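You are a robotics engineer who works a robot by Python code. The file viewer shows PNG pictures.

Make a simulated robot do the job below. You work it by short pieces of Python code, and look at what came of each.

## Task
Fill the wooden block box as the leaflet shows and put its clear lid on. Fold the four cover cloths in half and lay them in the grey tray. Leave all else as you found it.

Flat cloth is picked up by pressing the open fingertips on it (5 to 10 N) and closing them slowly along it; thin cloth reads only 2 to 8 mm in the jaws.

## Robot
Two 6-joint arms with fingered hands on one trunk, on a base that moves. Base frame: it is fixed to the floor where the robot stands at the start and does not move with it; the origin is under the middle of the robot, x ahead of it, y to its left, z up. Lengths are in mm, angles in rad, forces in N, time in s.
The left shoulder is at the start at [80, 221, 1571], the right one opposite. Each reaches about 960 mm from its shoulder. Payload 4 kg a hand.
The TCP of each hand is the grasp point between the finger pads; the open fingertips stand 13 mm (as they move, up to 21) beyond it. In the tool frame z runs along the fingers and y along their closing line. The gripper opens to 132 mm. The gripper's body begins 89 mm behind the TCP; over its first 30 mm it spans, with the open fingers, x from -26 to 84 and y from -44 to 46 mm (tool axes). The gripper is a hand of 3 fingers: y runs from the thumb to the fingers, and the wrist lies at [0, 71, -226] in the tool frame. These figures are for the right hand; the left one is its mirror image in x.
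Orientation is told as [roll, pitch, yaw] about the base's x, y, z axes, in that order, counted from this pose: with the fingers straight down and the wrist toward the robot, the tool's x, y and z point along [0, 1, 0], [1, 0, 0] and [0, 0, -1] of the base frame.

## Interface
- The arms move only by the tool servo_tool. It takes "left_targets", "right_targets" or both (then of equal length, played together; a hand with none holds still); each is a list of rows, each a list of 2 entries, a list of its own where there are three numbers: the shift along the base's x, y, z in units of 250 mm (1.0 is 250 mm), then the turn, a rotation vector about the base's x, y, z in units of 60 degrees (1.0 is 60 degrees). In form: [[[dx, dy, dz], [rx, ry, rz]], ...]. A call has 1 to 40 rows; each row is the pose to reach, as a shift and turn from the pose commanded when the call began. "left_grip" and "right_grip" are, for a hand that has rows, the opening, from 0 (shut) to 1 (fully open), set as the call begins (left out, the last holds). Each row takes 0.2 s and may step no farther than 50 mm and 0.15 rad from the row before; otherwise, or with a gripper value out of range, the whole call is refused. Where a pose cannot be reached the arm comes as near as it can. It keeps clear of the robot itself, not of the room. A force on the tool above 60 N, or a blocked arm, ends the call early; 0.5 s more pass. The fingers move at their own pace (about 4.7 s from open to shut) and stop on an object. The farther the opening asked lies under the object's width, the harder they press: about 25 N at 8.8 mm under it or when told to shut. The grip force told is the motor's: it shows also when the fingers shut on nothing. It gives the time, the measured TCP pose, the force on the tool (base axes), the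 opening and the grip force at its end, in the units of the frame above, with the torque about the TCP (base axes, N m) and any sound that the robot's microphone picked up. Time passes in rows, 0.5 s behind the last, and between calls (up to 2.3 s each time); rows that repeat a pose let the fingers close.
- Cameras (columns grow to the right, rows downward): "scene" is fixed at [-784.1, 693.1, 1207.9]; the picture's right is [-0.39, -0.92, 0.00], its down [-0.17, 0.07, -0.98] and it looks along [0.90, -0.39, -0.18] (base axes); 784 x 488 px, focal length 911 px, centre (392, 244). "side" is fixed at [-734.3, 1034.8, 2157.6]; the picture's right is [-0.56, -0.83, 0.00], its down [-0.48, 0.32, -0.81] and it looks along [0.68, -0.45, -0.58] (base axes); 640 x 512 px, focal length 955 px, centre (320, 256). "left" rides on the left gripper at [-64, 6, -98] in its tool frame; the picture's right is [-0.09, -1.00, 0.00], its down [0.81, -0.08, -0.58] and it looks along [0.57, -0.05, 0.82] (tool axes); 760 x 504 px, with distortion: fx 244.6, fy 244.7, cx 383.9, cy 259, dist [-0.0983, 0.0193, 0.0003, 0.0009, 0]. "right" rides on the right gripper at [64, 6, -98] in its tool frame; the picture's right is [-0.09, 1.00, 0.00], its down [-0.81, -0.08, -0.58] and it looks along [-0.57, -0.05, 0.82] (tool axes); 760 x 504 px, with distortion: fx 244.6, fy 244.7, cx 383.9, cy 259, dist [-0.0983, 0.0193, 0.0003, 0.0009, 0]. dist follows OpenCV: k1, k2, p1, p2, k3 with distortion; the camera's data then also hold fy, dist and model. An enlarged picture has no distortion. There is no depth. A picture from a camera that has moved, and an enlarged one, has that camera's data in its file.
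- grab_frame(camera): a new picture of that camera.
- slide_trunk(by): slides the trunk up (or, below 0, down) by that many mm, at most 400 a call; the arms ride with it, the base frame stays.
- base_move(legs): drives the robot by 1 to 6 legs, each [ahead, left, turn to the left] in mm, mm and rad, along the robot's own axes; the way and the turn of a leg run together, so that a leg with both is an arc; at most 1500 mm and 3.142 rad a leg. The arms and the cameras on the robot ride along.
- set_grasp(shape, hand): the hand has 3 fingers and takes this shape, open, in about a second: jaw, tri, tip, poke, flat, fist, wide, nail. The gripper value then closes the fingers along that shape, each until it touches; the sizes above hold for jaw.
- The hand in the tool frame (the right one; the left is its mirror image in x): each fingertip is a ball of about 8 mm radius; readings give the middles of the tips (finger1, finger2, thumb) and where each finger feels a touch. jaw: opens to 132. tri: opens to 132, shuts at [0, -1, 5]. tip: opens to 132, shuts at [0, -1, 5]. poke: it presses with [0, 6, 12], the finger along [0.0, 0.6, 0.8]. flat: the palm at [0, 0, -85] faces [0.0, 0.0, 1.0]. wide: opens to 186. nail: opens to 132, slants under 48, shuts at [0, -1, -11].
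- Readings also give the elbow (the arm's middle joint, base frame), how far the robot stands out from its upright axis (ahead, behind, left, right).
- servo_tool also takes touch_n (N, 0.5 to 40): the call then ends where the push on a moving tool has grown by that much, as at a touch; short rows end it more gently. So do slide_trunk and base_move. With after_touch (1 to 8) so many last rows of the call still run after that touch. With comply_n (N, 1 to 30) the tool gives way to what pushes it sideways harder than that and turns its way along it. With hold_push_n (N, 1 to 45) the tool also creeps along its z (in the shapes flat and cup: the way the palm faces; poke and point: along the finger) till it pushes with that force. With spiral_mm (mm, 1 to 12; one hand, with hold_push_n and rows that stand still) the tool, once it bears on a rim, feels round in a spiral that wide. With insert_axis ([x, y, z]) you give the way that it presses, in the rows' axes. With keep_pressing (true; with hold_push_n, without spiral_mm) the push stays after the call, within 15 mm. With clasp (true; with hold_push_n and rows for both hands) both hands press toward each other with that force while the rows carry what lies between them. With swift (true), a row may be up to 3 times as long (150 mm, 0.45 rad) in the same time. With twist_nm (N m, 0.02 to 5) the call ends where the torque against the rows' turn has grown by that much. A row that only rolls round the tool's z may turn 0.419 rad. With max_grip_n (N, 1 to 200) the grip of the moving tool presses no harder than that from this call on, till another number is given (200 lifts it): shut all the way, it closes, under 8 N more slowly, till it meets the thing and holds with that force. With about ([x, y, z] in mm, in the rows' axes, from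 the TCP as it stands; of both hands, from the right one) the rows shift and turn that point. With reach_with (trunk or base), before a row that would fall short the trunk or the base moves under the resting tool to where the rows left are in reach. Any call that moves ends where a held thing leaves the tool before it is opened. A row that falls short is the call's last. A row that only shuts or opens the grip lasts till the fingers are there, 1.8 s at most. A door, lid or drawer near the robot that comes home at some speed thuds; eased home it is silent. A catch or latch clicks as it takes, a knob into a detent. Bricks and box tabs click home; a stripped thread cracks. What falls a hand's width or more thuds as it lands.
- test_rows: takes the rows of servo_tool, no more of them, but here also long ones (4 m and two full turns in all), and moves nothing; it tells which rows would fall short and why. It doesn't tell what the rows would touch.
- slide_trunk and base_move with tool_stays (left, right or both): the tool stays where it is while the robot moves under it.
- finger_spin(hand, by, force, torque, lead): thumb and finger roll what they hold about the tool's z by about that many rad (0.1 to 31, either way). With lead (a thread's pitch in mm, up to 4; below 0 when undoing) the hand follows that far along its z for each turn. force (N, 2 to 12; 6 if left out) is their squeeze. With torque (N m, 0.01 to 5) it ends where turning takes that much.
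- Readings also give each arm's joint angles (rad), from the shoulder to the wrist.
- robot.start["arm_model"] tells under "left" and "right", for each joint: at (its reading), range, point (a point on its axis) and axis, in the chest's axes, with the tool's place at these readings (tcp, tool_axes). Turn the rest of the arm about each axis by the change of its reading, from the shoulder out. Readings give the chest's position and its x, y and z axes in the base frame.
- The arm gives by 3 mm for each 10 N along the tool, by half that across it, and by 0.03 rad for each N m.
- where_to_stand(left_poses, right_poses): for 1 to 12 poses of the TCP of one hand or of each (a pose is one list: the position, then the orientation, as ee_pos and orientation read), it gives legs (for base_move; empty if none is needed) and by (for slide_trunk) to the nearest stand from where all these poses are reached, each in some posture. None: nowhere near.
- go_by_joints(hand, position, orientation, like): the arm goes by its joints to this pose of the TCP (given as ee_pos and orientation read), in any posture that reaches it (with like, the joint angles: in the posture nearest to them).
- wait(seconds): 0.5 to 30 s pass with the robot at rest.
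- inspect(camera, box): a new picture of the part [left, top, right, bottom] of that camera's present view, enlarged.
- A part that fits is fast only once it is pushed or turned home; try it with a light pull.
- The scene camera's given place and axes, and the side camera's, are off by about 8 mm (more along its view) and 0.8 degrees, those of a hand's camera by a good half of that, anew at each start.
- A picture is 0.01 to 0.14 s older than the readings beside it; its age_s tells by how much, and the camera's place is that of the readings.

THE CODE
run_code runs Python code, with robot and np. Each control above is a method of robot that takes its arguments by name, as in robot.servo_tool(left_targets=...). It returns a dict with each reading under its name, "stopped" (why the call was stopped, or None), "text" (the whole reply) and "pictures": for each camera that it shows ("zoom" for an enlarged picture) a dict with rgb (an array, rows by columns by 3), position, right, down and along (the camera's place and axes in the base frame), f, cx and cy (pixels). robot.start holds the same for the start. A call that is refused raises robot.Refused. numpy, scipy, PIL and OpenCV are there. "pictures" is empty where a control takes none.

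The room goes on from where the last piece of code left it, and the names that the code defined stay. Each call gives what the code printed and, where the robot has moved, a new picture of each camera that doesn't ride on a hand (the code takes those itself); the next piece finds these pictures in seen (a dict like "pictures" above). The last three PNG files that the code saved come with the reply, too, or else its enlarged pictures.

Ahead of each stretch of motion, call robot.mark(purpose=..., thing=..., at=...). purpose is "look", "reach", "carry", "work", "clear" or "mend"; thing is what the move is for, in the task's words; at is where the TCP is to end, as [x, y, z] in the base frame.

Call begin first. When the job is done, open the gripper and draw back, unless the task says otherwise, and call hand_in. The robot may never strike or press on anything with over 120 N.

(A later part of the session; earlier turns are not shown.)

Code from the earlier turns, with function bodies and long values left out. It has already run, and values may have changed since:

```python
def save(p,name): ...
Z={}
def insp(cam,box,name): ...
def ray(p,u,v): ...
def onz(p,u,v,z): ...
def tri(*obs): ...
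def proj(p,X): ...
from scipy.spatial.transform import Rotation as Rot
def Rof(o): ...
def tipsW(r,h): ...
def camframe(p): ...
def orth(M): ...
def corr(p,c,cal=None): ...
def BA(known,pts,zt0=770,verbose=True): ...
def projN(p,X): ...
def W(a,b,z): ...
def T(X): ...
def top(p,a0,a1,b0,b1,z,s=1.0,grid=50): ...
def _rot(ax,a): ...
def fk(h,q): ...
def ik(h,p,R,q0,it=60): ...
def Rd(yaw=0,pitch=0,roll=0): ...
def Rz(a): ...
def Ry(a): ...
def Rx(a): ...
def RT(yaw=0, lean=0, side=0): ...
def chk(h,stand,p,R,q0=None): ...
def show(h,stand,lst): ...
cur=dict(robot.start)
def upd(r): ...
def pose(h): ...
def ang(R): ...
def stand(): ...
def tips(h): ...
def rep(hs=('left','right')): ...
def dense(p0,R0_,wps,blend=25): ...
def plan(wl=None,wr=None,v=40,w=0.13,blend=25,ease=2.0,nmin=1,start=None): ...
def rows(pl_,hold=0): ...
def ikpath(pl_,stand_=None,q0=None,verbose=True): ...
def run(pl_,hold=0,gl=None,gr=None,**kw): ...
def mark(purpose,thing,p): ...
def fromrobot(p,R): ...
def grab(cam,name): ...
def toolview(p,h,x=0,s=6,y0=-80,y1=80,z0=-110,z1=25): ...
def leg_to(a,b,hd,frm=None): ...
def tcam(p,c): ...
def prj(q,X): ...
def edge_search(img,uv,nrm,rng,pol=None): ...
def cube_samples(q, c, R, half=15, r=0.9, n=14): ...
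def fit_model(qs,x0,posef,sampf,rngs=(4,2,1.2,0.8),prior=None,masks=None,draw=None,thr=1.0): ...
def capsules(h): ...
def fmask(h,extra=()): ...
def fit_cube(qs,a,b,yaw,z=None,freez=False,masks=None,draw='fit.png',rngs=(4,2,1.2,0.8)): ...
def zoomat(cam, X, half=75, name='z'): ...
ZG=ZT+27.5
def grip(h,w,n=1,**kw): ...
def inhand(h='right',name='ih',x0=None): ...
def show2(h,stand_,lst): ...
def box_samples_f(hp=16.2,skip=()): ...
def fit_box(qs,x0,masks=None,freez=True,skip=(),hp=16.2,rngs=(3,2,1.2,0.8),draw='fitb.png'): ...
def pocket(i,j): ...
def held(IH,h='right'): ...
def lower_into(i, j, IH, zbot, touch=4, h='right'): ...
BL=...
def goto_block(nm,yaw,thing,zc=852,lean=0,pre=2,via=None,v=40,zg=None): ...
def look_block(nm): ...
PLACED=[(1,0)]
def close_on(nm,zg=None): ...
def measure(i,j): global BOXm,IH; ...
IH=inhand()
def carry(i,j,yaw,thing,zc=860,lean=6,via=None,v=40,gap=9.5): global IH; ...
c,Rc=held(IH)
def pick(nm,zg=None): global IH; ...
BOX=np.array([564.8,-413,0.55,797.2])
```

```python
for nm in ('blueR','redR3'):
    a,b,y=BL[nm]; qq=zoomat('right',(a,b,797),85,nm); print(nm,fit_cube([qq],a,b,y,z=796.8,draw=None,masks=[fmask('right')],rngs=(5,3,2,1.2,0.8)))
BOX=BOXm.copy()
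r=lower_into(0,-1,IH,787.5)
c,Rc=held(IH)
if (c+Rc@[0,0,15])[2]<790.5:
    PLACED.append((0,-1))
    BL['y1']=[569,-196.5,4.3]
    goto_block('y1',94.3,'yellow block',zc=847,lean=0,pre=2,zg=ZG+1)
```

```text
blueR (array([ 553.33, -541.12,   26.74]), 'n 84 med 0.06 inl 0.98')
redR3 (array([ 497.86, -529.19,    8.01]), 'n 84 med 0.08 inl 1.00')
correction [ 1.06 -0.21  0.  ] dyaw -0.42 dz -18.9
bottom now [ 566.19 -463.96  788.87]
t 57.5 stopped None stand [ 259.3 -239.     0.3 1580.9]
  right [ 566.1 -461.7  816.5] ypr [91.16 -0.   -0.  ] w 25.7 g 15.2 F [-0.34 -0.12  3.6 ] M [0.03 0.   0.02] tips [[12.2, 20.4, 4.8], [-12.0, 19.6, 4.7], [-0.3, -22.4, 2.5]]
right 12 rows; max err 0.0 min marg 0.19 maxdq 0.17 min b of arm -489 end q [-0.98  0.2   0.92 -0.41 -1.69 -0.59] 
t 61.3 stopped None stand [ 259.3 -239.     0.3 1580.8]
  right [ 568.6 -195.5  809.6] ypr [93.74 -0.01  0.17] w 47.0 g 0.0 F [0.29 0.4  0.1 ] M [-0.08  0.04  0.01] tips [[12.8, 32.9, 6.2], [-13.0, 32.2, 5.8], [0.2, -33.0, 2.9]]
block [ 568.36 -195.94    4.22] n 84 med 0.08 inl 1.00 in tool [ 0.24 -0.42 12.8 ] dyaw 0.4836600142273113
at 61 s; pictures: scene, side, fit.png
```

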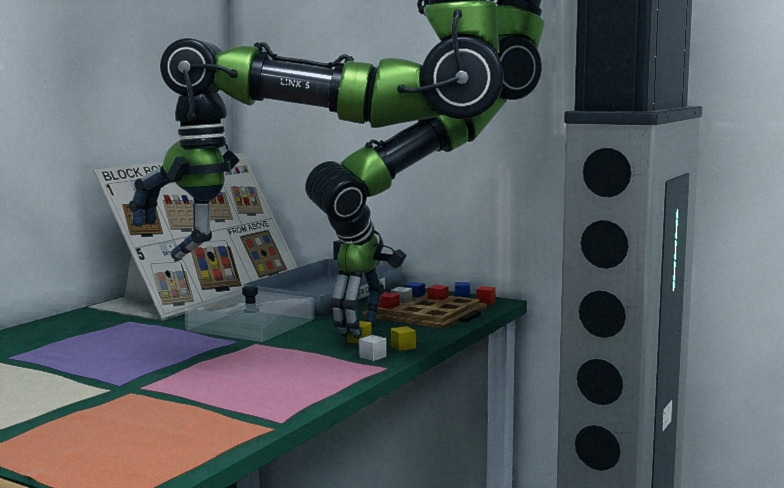

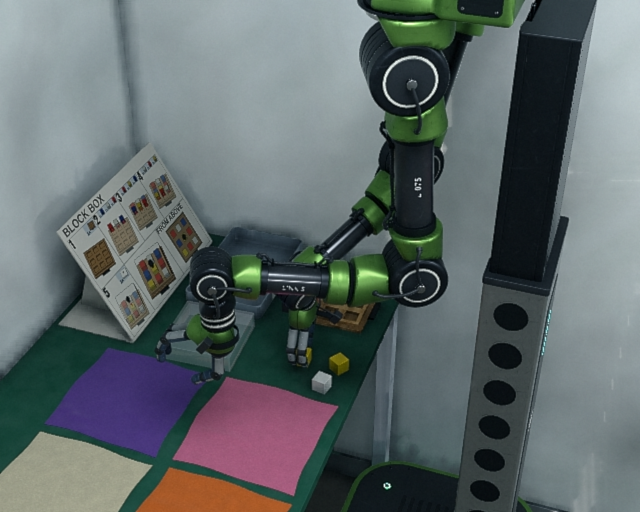

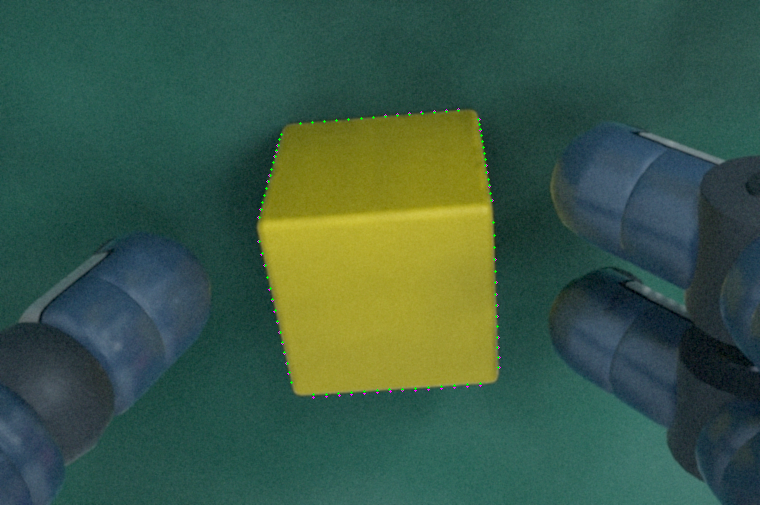

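```python
BL['blueR']=[553.3,-540.5,26.8]; BL['redR3']=[497.9,-528.5,8]
a,b,y=BL['y1']
run({'right':[(np.array([a,b,ZG+1.2]),pose('right')[1])]},hold=4,gr=0,max_grip_n=15); rep(['right']); assert 23<cur['right_width']<31; IH=inhand()
carry(0,0,90,'yellow block',zc=852,lean=0)
```

```text
t 62.8 stopped None stand [ 259.4 -238.9    0.3 1580.8]
  right [ 569.1 -196.   810.4] ypr [93.74 -0.01  0.17] w 24.7 g 15.1 F [-0.35  0.38  0.2 ] M [-0.06 -0.04  0.01] tips [[12.0, 21.2, 5.9], [-12.1, 20.0, 4.9], [0.0, -21.1, 3.9]]
in hand [ 0.19 -1.41 12.9   1.89 -0.41 -0.61] n 50 med 0.01 inl 1.00
right 9 rows; max err 0.0 min marg 0.17 maxdq 0.16 min b of arm -488 end q [-0.48 -0.25  1.49 -0.6  -1.6  -0.99] 
t 65.3 stopped None stand [ 259.4 -238.9    0.3 1580.8]
  right [ 565.3 -412.2  834.8] ypr [90.35 -0.17 -0.12] w 24.8 g 14.9 F [ 0.38 -0.15 -0.4 ] M [0.02 0.07 0.01] tips [[12.0, 21.2, 5.9], [-12.1, 20.0, 4.9], [0.0, -21.1, 3.9]]
in hand [ 0.12 -1.45 12.99  1.75  0.21 -0.62] n 49 med 0.02 inl 1.00
block [ 565.15 -413.65  821.81] [90.98 -0.36 -1.86]
box [ 565.41 -413.38    0.69  797.46] n 85 med 0.12 inl 0.91
box [ 565.55 -413.37    0.76] n 84 med 0.16 inl 0.92
pocket by new fit [ 565.41 -413.38    0.  ] old [ 565.41 -413.54    0.  ] block bottom [ 565.05 -414.14  806.82]
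at 65 s; pictures: scene, side, fit.png, fitb.png
```

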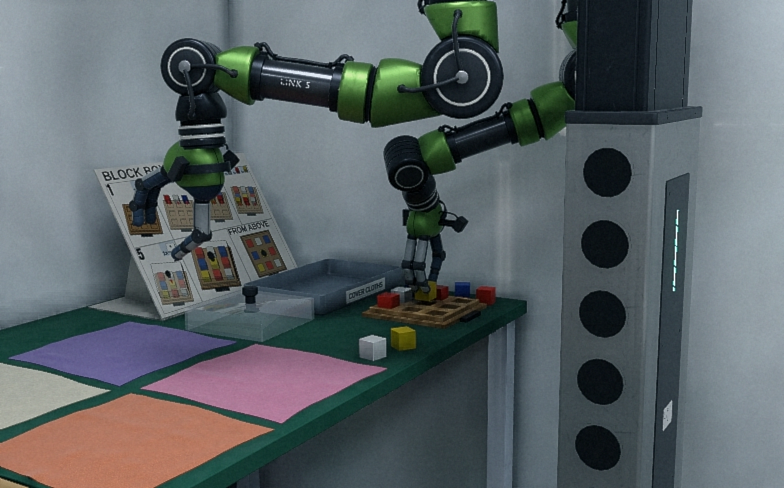

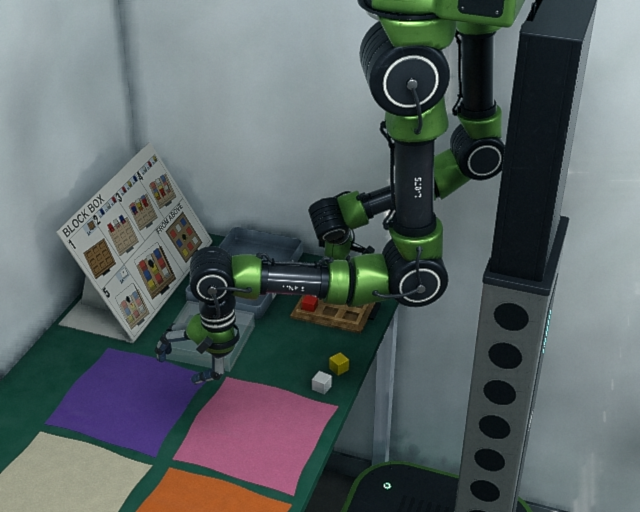

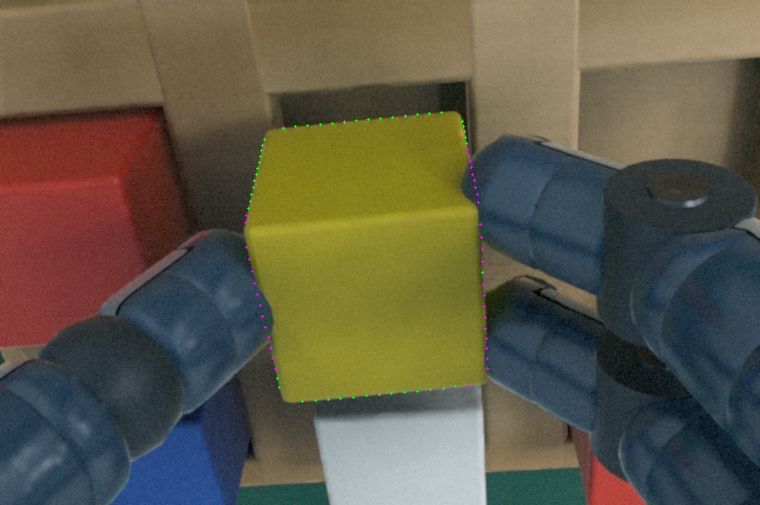

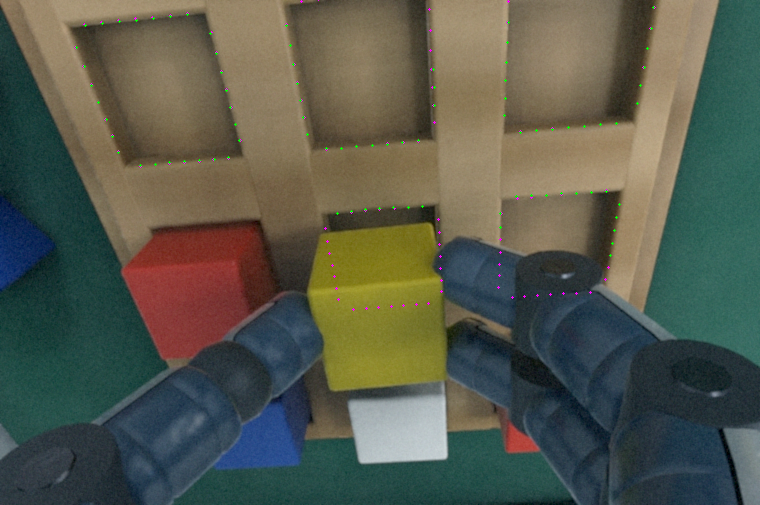

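```python
BOX=BOXm.copy(); BOX[3]=797.2
r=lower_into(0,0,IH,792.3,touch=3)
c,Rc=held(IH)
if (c+Rc@[0,0,15])[2]<794.5 and r['stopped'] is None:
    mark('clear','yellow block',pose('right')[0])
    grip('right',34); rep(['right']); print(cur.get('right_touch'))
zoomat('right',(565,-420,805),85,'chk'); save(Z['chk'],'chk.png')
insp('scene',[375,250,475,325],'s3')
```

```text
correction [0.36 0.76 0.  ] dyaw -0.29 dz -14.5
bottom now [ 565.84 -413.25  792.53]
t 66.5 stopped None stand [ 259.3 -239.     0.3 1580.8]
  right [ 566.1 -411.3  820.5] ypr [90.35 -0.17 -0.17] w 24.7 g 14.8 F [-0.4   0.29 -0.6 ] M [-0.06 -0.08  0.02] tips [[12.0, 21.2, 5.9], [-12.1, 20.0, 4.9], [0.0, -21.1, 3.9]]
t 67.6 stopped None stand [ 259.4 -238.9    0.3 1580.8]
  right [ 565.7 -410.6  820.1] ypr [90.35 -0.11 -0.17] w 34.7 g 0.1 F [-0.12  0.34 -0.3 ] M [-0.06 -0.02  0.01] tips [[11.5, 25.8, 6.2], [-11.6, 25.5, 4.6], [-0.3, -24.1, 3.0]]
[[10.6, 15.3, 5.0], [-12.5, 15.0, 5.6], [-0.1, -15.2, 4.2]]
at 68 s; pictures: scene, side, chk.png, s3.png
```

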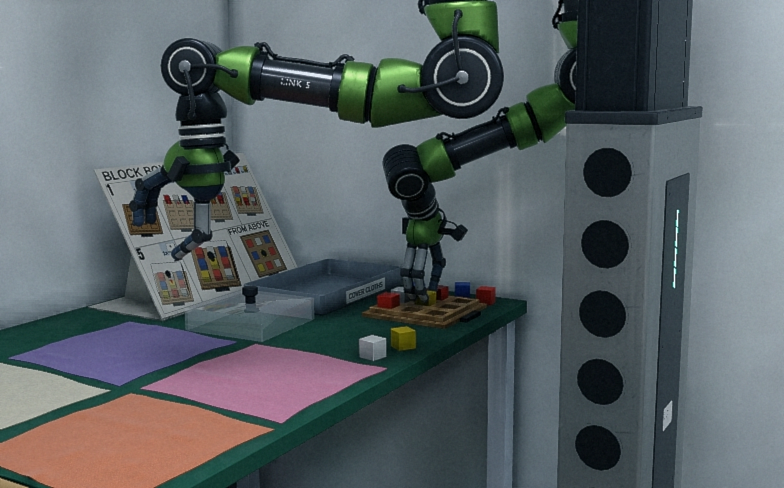

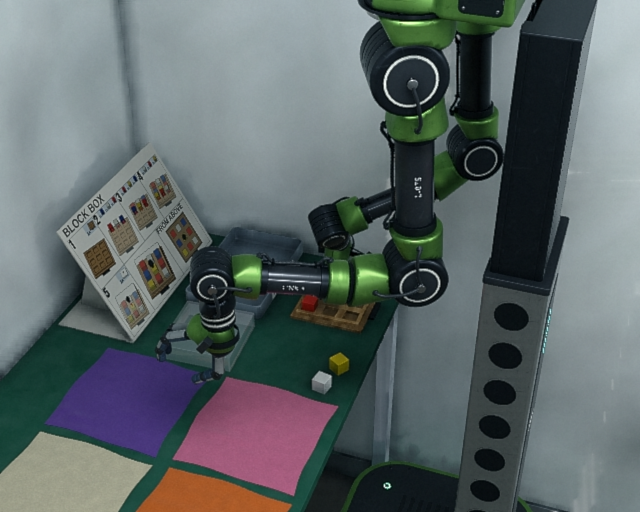

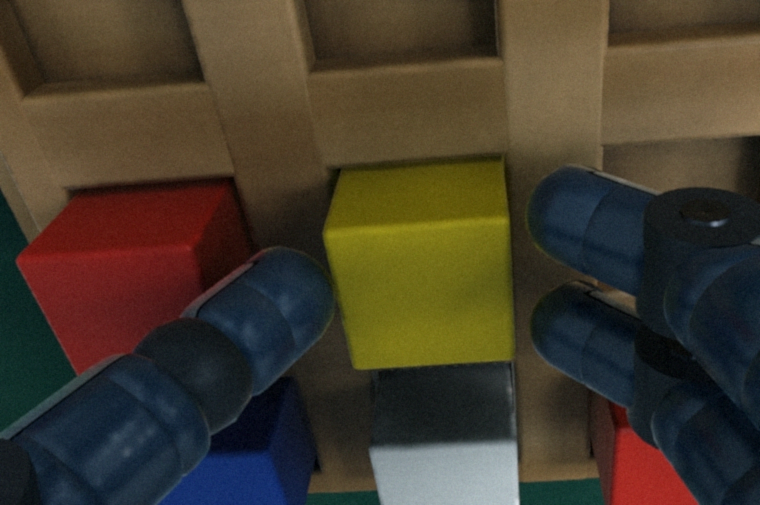

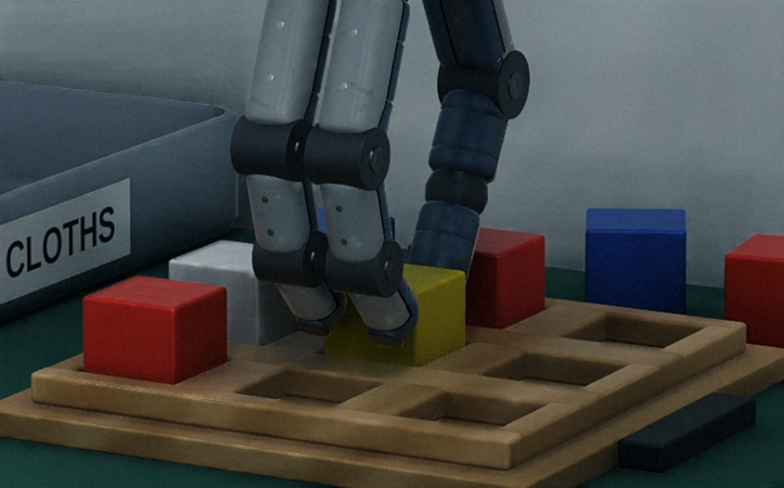

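```python
PLACED.append((0,0))
def lift_clear(thing,dz=16):
    p,R=pose('right'); mark('clear',thing,p+[0,0,dz]); run({'right':[(p+[0,0,dz*0.45],R),(p+[0,0,dz],R)]})
lift_clear('yellow block')
OPEN=45
goto_block('blueR',26.8,'blue block',zc=848,lean=0,pre=0,zg=ZG+1,via=[((556,-490,848),RT(45),30)])
```

```text
right 12 rows; max err 0.0 min marg 0.16 maxdq 0.11 min b of arm -529 end q [ 0.18 -0.16  1.32 -0.4  -1.75 -0.6 ] 
t 71.4 stopped None stand [ 259.4 -238.9    0.3 1580.8]
  right [ 553.1 -540.8  811.1] ypr [26.99 -0.1   0.2 ] w 43.2 g 0.0 F [ 0.1  0.3 -0.3] M [-0.03  0.04  0.02] tips [[12.3, 30.8, 6.8], [-11.4, 30.1, 4.7], [-0.3, -30.8, 5.2]]
block [ 553.64 -539.41   26.96] n 84 med 0.11 inl 1.00 in tool [ 0.93  1.13 14.3 ] dyaw -0.023404191221608528
at 71 s; pictures: scene, side, fit.png
```

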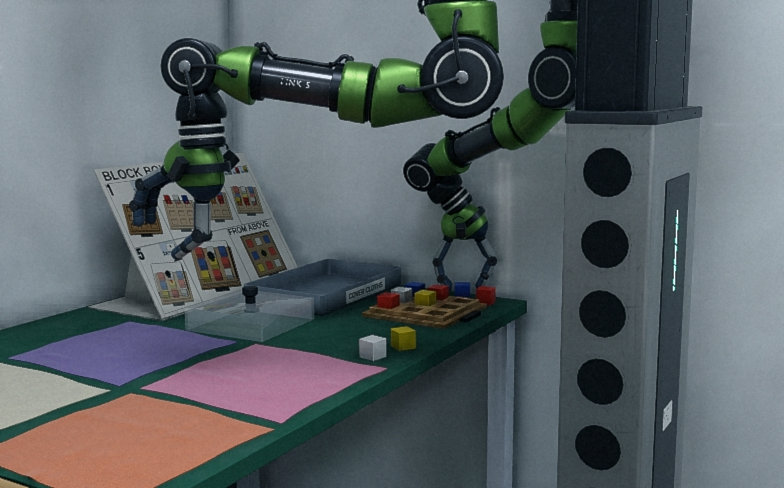

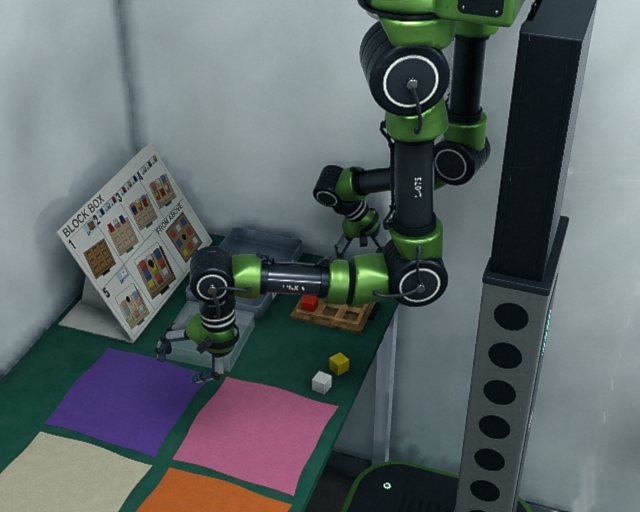

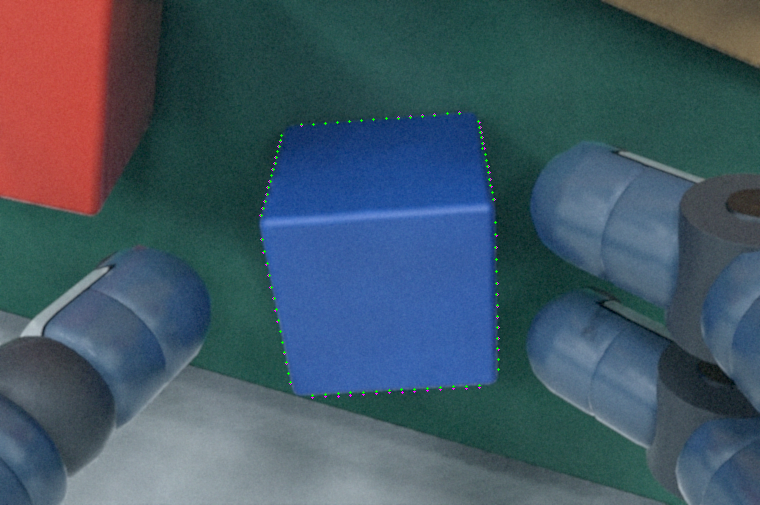

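```python
pick('blueR',ZG+0.7)
carry(0,1,90,'blue block',zc=860,lean=0,via=[((558,-490,860),RT(42),30)])
```

```text
t 73.0 stopped None stand [ 259.4 -238.9    0.3 1580.8]
  right [ 553.6 -539.   810. ] ypr [26.99 -0.1   0.2 ] w 25.7 g 14.9 F [-0.02  0.14  0.  ] M [-0.02  0.    0.01] tips [[11.9, 20.1, 4.9], [-11.3, 22.6, 4.4], [0.3, -19.7, 4.1]]
[[11.0, 15.6, 5.0], [-12.4, 16.1, 6.1], [0.1, -14.3, 3.6]]
in hand [-1.18 -1.09 13.56  1.05  1.42 -1.03] n 48 med 0.04 inl 0.98
right 13 rows; max err 0.0 min marg 0.13 maxdq 0.12 min b of arm -528 end q [-0.64 -0.19  1.43 -0.54 -1.7  -0.86] 
t 76.1 stopped None stand [ 259.4 -238.9    0.3 1580.8]
  right [ 563.9 -361.7  835.5] ypr [89.27  0.11 -0.17] w 25.7 g 15.0 F [ 0.15  0.38 -0.2 ] M [-0.06  0.04  0.01] tips [[11.9, 20.1, 4.9], [-11.3, 22.6, 4.4], [0.3, -19.7, 4.1]]
in hand [ 0.29 -0.49 12.94  0.8   0.91 -1.45] n 49 med 0.04 inl 1.00
block [ 563.65 -362.24  822.56] [90.72 -0.79 -0.97]
box [ 565.87 -414.03    0.59  795.79] n 71 med 0.07 inl 0.92
box [ 565.48 -413.46    0.65] n 71 med 0.17 inl 0.80
pocket by new fit [ 565.36 -364.03    0.  ] old [ 564.81 -363.38    0.  ] block bottom [ 563.45 -362.49  807.56]
at 76 s; pictures: scene, side, fit.png, fitb.png
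```

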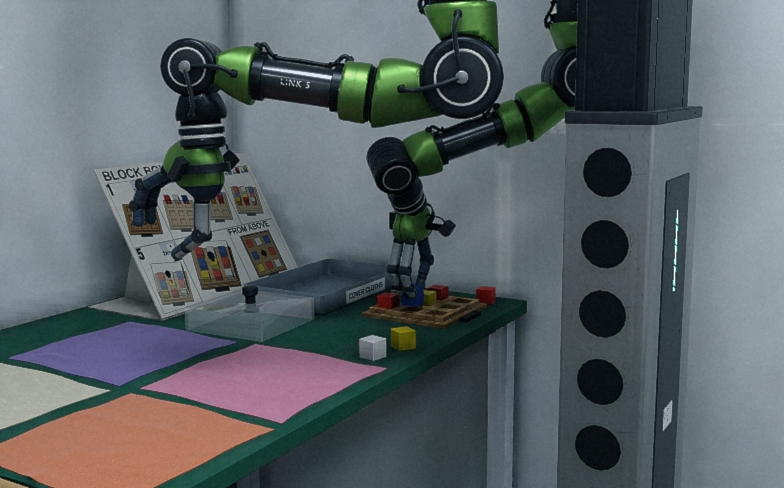

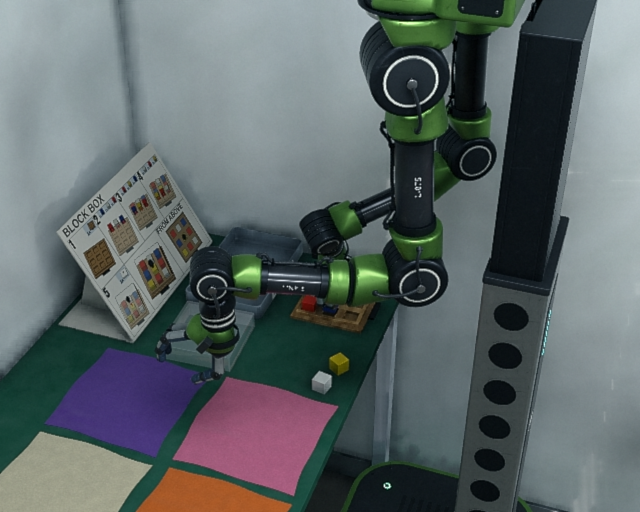

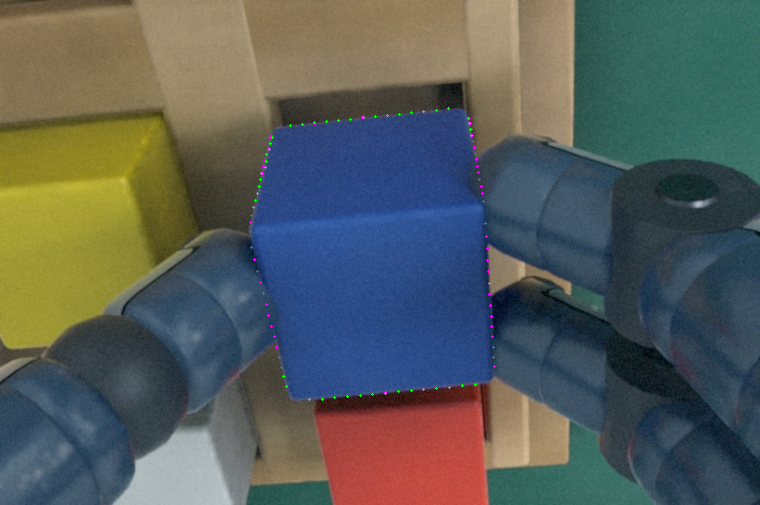

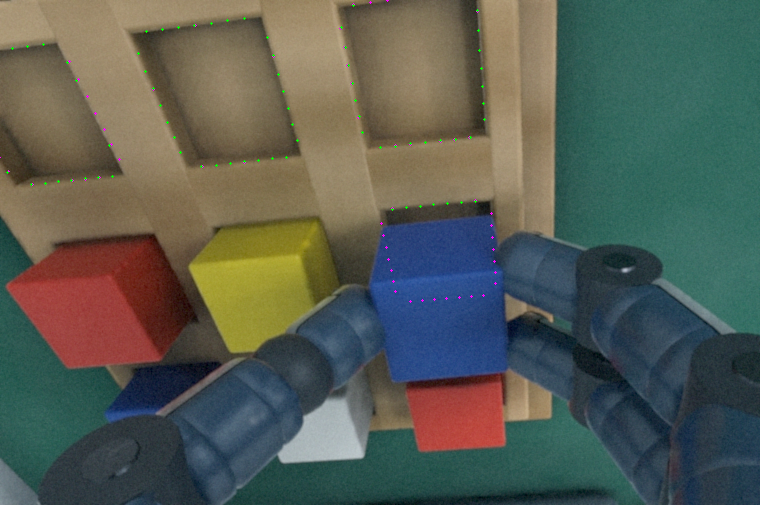

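```python
def set_beside(i,j,thing):
    r=lower_into(i,j,IH,792.3,touch=3); c,Rc=held(IH)
    assert (c+Rc@[0,0,15])[2]<794.5 and r['stopped'] is None
    mark('clear',thing,pose('right')[0]); grip('right',34); rep(['right']); PLACED.append((i,j))
    zoomat('right',pocket(i,j)+[0,0,805],85,'chk'); save(Z['chk'],'chk.png')
    lift_clear(thing)
BOX=np.array([565.65,-413.75,0.62,797.2])
set_beside(0,1,'blue block')
OPEN=48; BL['w']=[502.5,-130,-10.3]
goto_block('w',79.7,'white block',zc=846,lean=0,pre=0)
```

```text
correction [ 1.66 -1.26  0.  ] dyaw -0.1 dz -15.3
bottom now [ 565.74 -364.    792.56]
t 77.6 stopped None stand [ 259.4 -238.9    0.3 1580.8]
  right [ 566.2 -363.2  820.5] ypr [89.27  0.23 -0.17] w 25.6 g 15.2 F [0.04 0.22 0.2 ] M [-0.03  0.01  0.01] tips [[11.9, 20.1, 4.9], [-11.3, 22.6, 4.4], [0.3, -19.7, 4.1]]
t 79.0 stopped None stand [ 259.4 -238.9    0.3 1580.8]
  right [ 565.8 -363.3  820.5] ypr [89.27  0.11 -0.17] w 34.0 g 0.0 F [0.19 0.6  0.6 ] M [-0.04  0.03  0.01] tips [[12.6, 25.2, 6.0], [-10.8, 24.0, 4.9], [-0.4, -24.4, 3.0]]
right 9 rows; max err 0.0 min marg 0.09 maxdq 0.20 min b of arm -480 end q [-1.16  0.33  0.72 -0.15 -1.73 -0.2 ] 
t 82.4 stopped None stand [ 259.3 -239.     0.3 1580.8]
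  right [ 502.  -130.   810.1] ypr [79.64  0.16  0.26] w 47.4 g 0.0 F [ 0.3 -0.1 -0.8] M [-0.    0.05  0.01] tips [[12.6, 32.2, 6.3], [-11.8, 31.4, 4.7], [0.8, -33.4, 4.0]]
block [ 502.13 -132.38  -10.11] n 84 med 0.08 inl 1.00 in tool [-0.55 -2.36 13.29] dyaw 0.24505371352897498
at 82 s; pictures: scene, side, chk.png, fit.png
```

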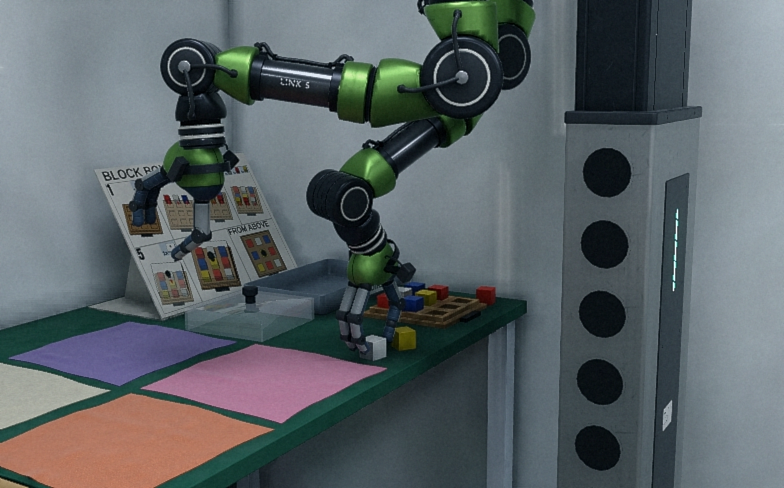

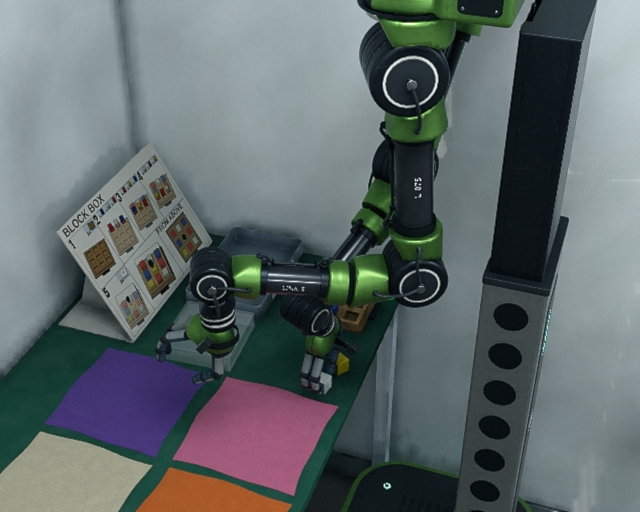

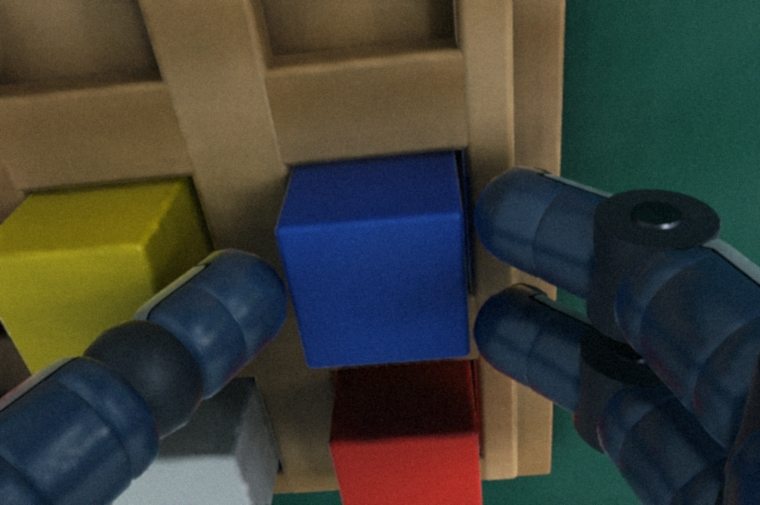

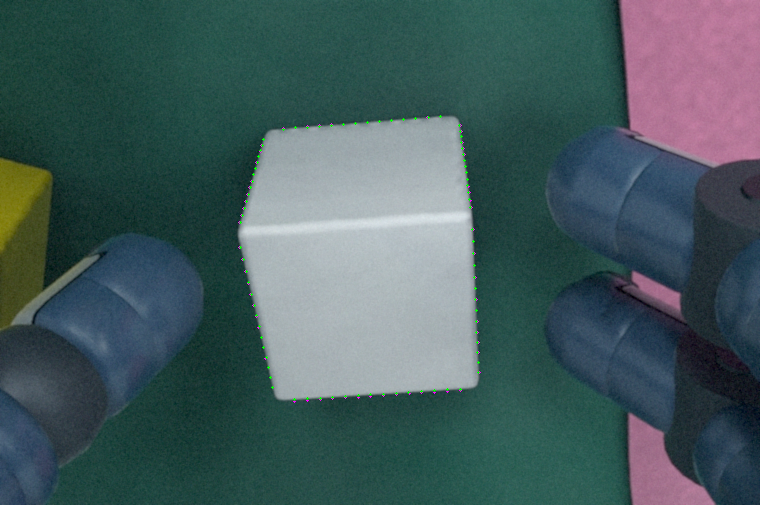

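```python
a,b,y=BL['y2']; qq=zoomat('right',(487,-199,797),85,'y2'); print(fit_cube([qq],487,-199,y,z=796.8,draw=None,masks=[fmask('right')],rngs=(5,3,2,1.2,0.8)))
pick('w')
BOX=np.array([565.5,-413.6,0.62,797.2])
carry(-1,-1,90,'white block',zc=852,lean=0)
```

```text
(array([ 487.35, -199.72,  -32.72]), 'n 58 med 0.05 inl 1.00')
t 83.9 stopped None stand [ 259.4 -238.9    0.3 1580.8]
  right [ 502.5 -132.2  809.1] ypr [79.64  0.16  0.26] w 26.3 g 14.9 F [ 0.46  0.29 -0.2 ] M [-0.05  0.09 -0.01] tips [[11.8, 19.7, 5.4], [-11.9, 20.5, 5.3], [0.1, -21.1, 2.9]]
[[11.0, 14.2, 5.3], [-12.5, 14.6, 4.8], [-0.5, -14.5, 3.2]]
in hand [-0.27 -1.88 11.87  1.97  0.32 -2.51] n 49 med 0.01 inl 1.00
right 12 rows; max err 0.0 min marg 0.06 maxdq 0.19 min b of arm -516 end q [-0.36 -0.41  1.59 -0.63 -1.52 -1.03] 
t 86.9 stopped None stand [ 259.4 -238.9    0.3 1580.8]
  right [ 515.3 -462.1  834.4] ypr [88.35 -0.17  0.  ] w 26.6 g 14.9 F [ 0.15  0.38 -0.7 ] M [-0.06  0.03  0.01] tips [[11.8, 19.7, 5.4], [-11.9, 20.5, 5.3], [0.1, -21.1, 2.9]]
in hand [-0.05 -1.54 11.75  1.52  1.02 -2.55] n 49 med 0.01 inl 1.00
block [ 515.3  -463.69  822.65] [90.92 -1.21 -1.51]
box [ 565.6  -413.32    0.56  796.9 ] n 50 med 0.22 inl 0.92
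box [ 565.42 -413.34    0.6 ] n 50 med 0.24 inl 0.84
pocket by new fit [ 516.08 -463.8     0.  ] old [ 516.04 -464.14    0.  ] block bottom [ 514.99 -464.08  807.66]
at 87 s; pictures: scene, side, fit.png, fitb.png
```

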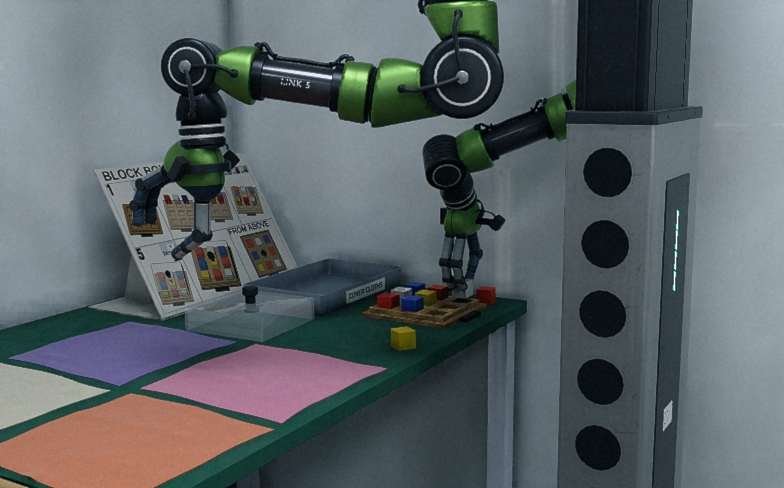

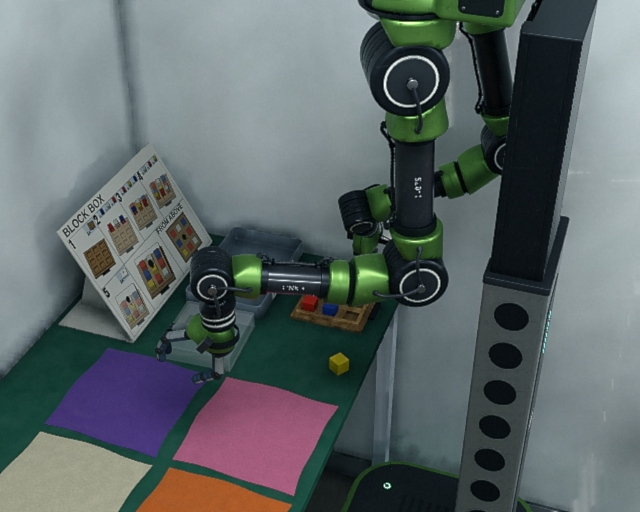

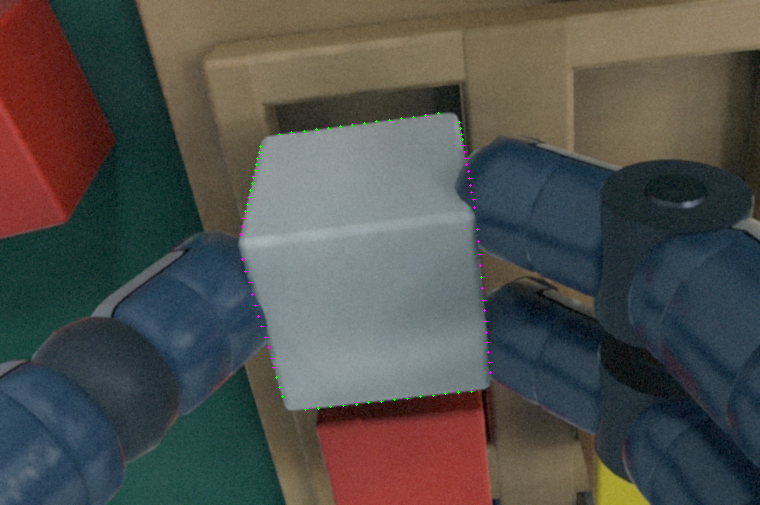

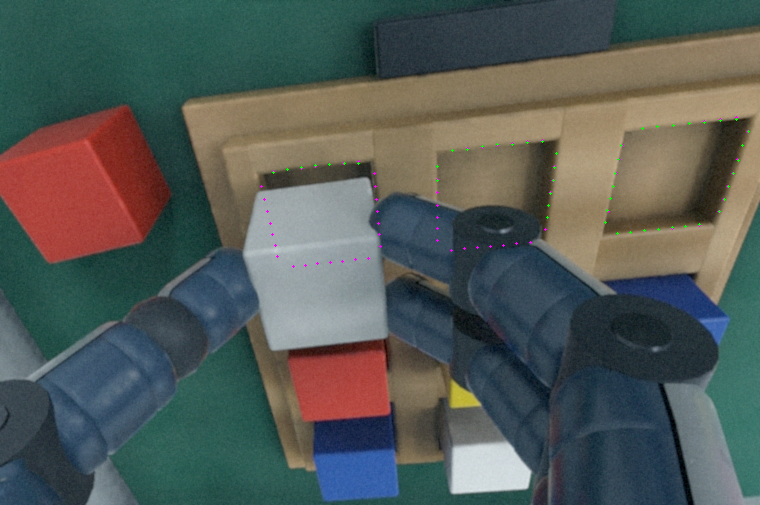

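```python
BOX=np.array([565.5,-413.4,0.6,797.2])
r=lower_into(-1,-1,IH,787.5)
c,Rc=held(IH)
if (c+Rc@[0,0,15])[2]<790.5:
    PLACED.append((-1,-1)); OPEN=46
    BL['redR3']=[498,-527.5,8]
    goto_block('redR3',8,'red block',zc=845,lean=0,pre=2,zg=ZG+0.8,via=[((508,-490,845),RT(45),30)])
```

```text
correction [1.04 0.16 0.  ] dyaw -0.32 dz -20.2
bottom now [ 516.58 -464.48  789.46]
t 89.0 stopped stopped in row 6 (right hand): the force on the tool changed by as much as was asked; the commanded pose now lies on the row's line, as far along as the tool got stand [ 259.4 -238.9    0.3 1580.8]
  right [ 516.9 -462.5  816.2] ypr [88.35 -0.11  0.  ] w 26.9 g 14.9 F [-0.24  0.18  1.1 ] M [-0.01 -0.03  0.01] tips [[11.8, 19.7, 5.4], [-11.9, 20.5, 5.3], [0.1, -21.1, 2.9]]
right 17 rows; max err 0.0 min marg 0.11 maxdq 0.09 min b of arm -524 end q [ 0.26 -0.27  1.42 -0.26 -1.81 -0.37] 
t 93.7 stopped None stand [ 259.4 -238.9    0.3 1580.8]
  right [ 498.1 -527.3  810.3] ypr [ 8.14 -0.13  0.1 ] w 45.8 g 0.0 F [-0.14 -0.02  0.1 ] M [-0.   -0.02  0.  ] tips [[11.7, 30.2, 4.5], [-11.8, 30.9, 4.7], [-0.2, -31.8, 3.7]]
block [ 498.02 -527.04    8.08] n 84 med 0.06 inl 1.00 in tool [ 0.22 -0.03 13.5 ] dyaw -0.05440649100881956
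at 94 s; pictures: scene, side, fit.png
```

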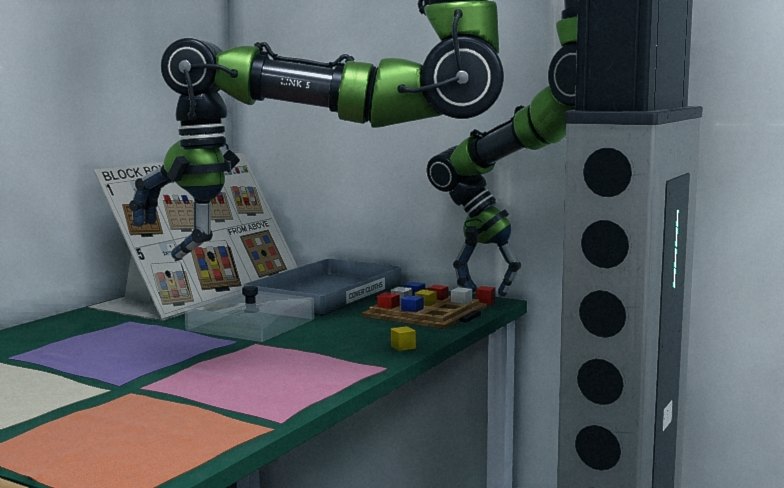

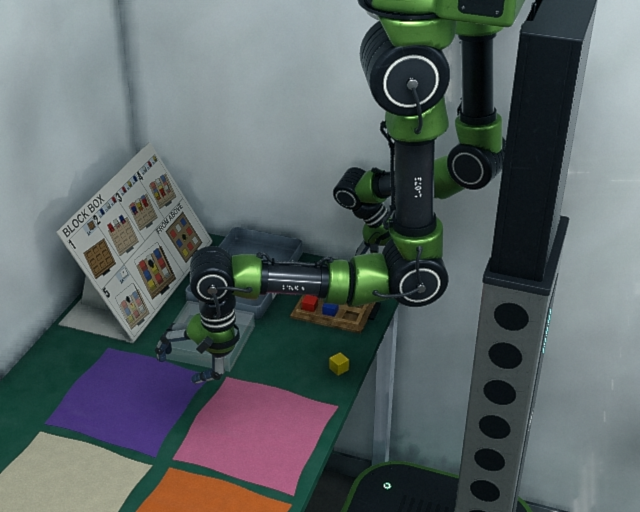

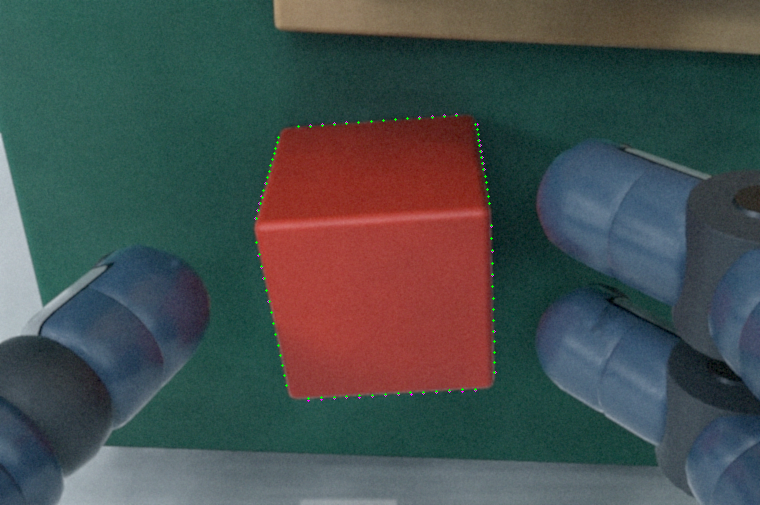

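```python
pick('redR3',ZG+0.7)
carry(-1,0,90,'red block',zc=858,lean=0,via=[((506,-490,858),RT(35),30)])
```

```text
t 95.3 stopped None stand [ 259.3 -239.     0.3 1580.8]
  right [ 497.9 -527.1  810.3] ypr [ 8.14 -0.13  0.1 ] w 26.8 g 15.2 F [-0.08  0.06  0.2 ] M [ 0.   -0.01  0.01] tips [[12.1, 20.7, 4.9], [-12.4, 21.3, 5.6], [0.6, -20.6, 2.9]]
[[11.6, 15.1, 4.9], [-12.0, 14.6, 5.0], [-0.4, -15.0, 2.9]]
in hand [-0.29 -1.6  13.    1.91 -0.06 -0.02] n 49 med 0.01 inl 1.00
right 15 rows; max err 0.0 min marg 0.08 maxdq 0.12 min b of arm -524 end q [-0.6  -0.36  1.57 -0.56 -1.63 -0.89] 
t 98.9 stopped None stand [ 259.4 -238.9    0.3 1580.8]
  right [ 515.1 -411.9  834.8] ypr [90.24  0.11  0.  ] w 26.9 g 15.1 F [-0.1  0.2 -0.3] M [-0.03 -0.02  0.01] tips [[12.1, 20.7, 4.9], [-12.4, 21.3, 5.6], [0.6, -20.6, 2.9]]
in hand [ 0.87 -1.32 13.35  0.53  1.19 -0.58] n 51 med 0.04 inl 1.00
block [ 514.3  -413.24  821.45] [90.83 -1.07 -0.54]
box [ 564.9  -413.94    0.36  798.59] n 21 med 0.19 inl 0.90
box [ 565.4  -413.5     0.25] n 21 med 0.17 inl 0.86
pocket by new fit [ 514.9  -414.25    0.  ] old [ 515.5  -413.92    0.  ] block bottom [ 514.02 -413.38  806.45]
at 99 s; pictures: scene, side, fit.png, fitb.png
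```

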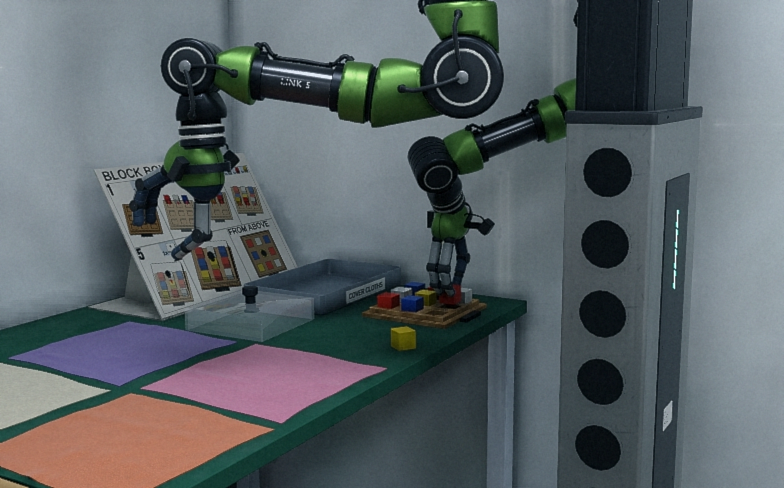

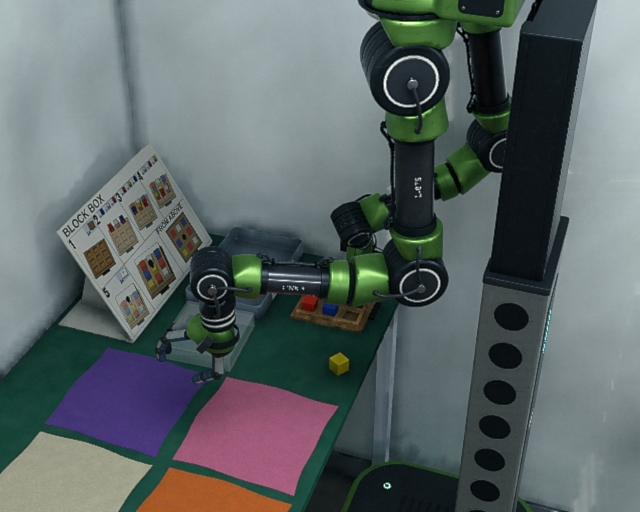

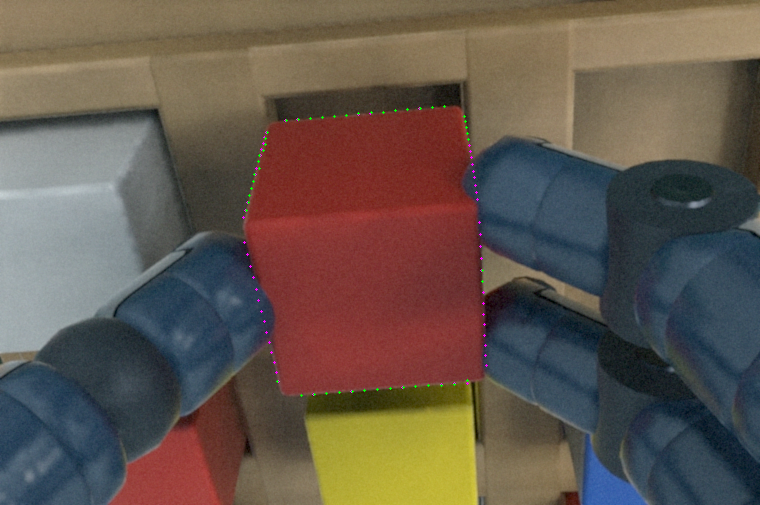

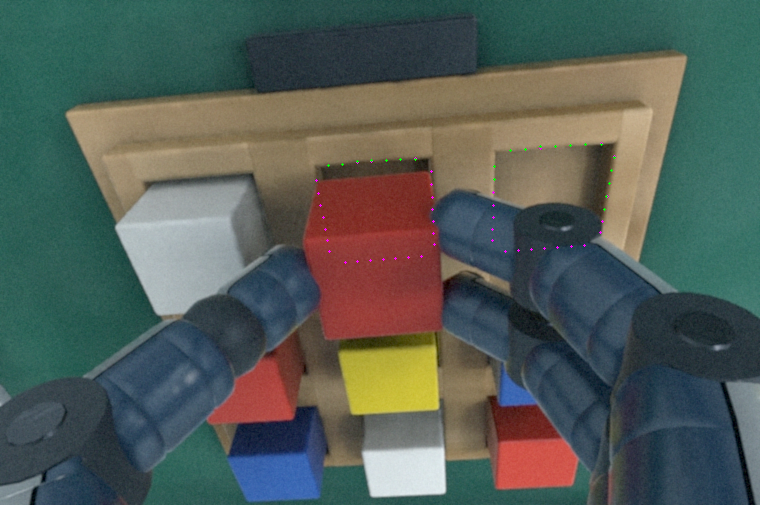

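```python
BOX=np.array([565.4,-413.4,0.55,797.2])
set_beside(-1,0,'red block')
OPEN=48; BL['y2']=[487.3,-199.3,-32.7]
goto_block('y2',57.3,'yellow block',zc=843,lean=0,pre=0,zg=ZG+0.8)
```

```text
correction [ 1.38 -0.5   0.  ] dyaw -0.28 dz -14.2
bottom now [ 515.23 -414.27  792.65]
t 100.3 stopped None stand [ 259.4 -238.9    0.3 1580.8]
  right [ 516.4 -412.8  821. ] ypr [90.24  0.11  0.  ] w 26.8 g 15.3 F [ 0.12  0.16 -0.1 ] M [-0.04  0.03  0.01] tips [[12.1, 20.7, 4.9], [-12.4, 21.3, 5.6], [0.6, -20.6, 2.9]]
t 101.6 stopped None stand [ 259.4 -238.9    0.3 1580.8]
  right [ 516.4 -412.8  821.1] ypr [90.24  0.11  0.  ] w 34.4 g 0.1 F [0.19 0.6  0.2 ] M [-0.08  0.03  0.01] tips [[11.7, 25.2, 5.4], [-12.4, 25.5, 4.9], [-0.1, -24.4, 3.1]]
right 9 rows; max err 0.0 min marg 0.04 maxdq 0.16 min b of arm -516 end q [-1.04  0.09  1.05  0.03 -1.84  0.05] 
t 104.9 stopped None stand [ 259.3 -239.     0.3 1580.8]
  right [ 488.1 -198.9  810.8] ypr [57.35 -0.12 -0.19] w 47.8 g 0.0 F [ 0.15  0.38 -0.1 ] M [-0.07  0.04  0.02] tips [[11.9, 32.0, 5.0], [-12.3, 31.8, 5.9], [-0.4, -33.0, 4.6]]
block [ 487.19 -199.4   -32.46] n 84 med 0.10 inl 1.00 in tool [ 0.48 -0.82 14.  ] dyaw 0.19102504437870493
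at 105 s; pictures: scene, side, chk.png, fit.png
```

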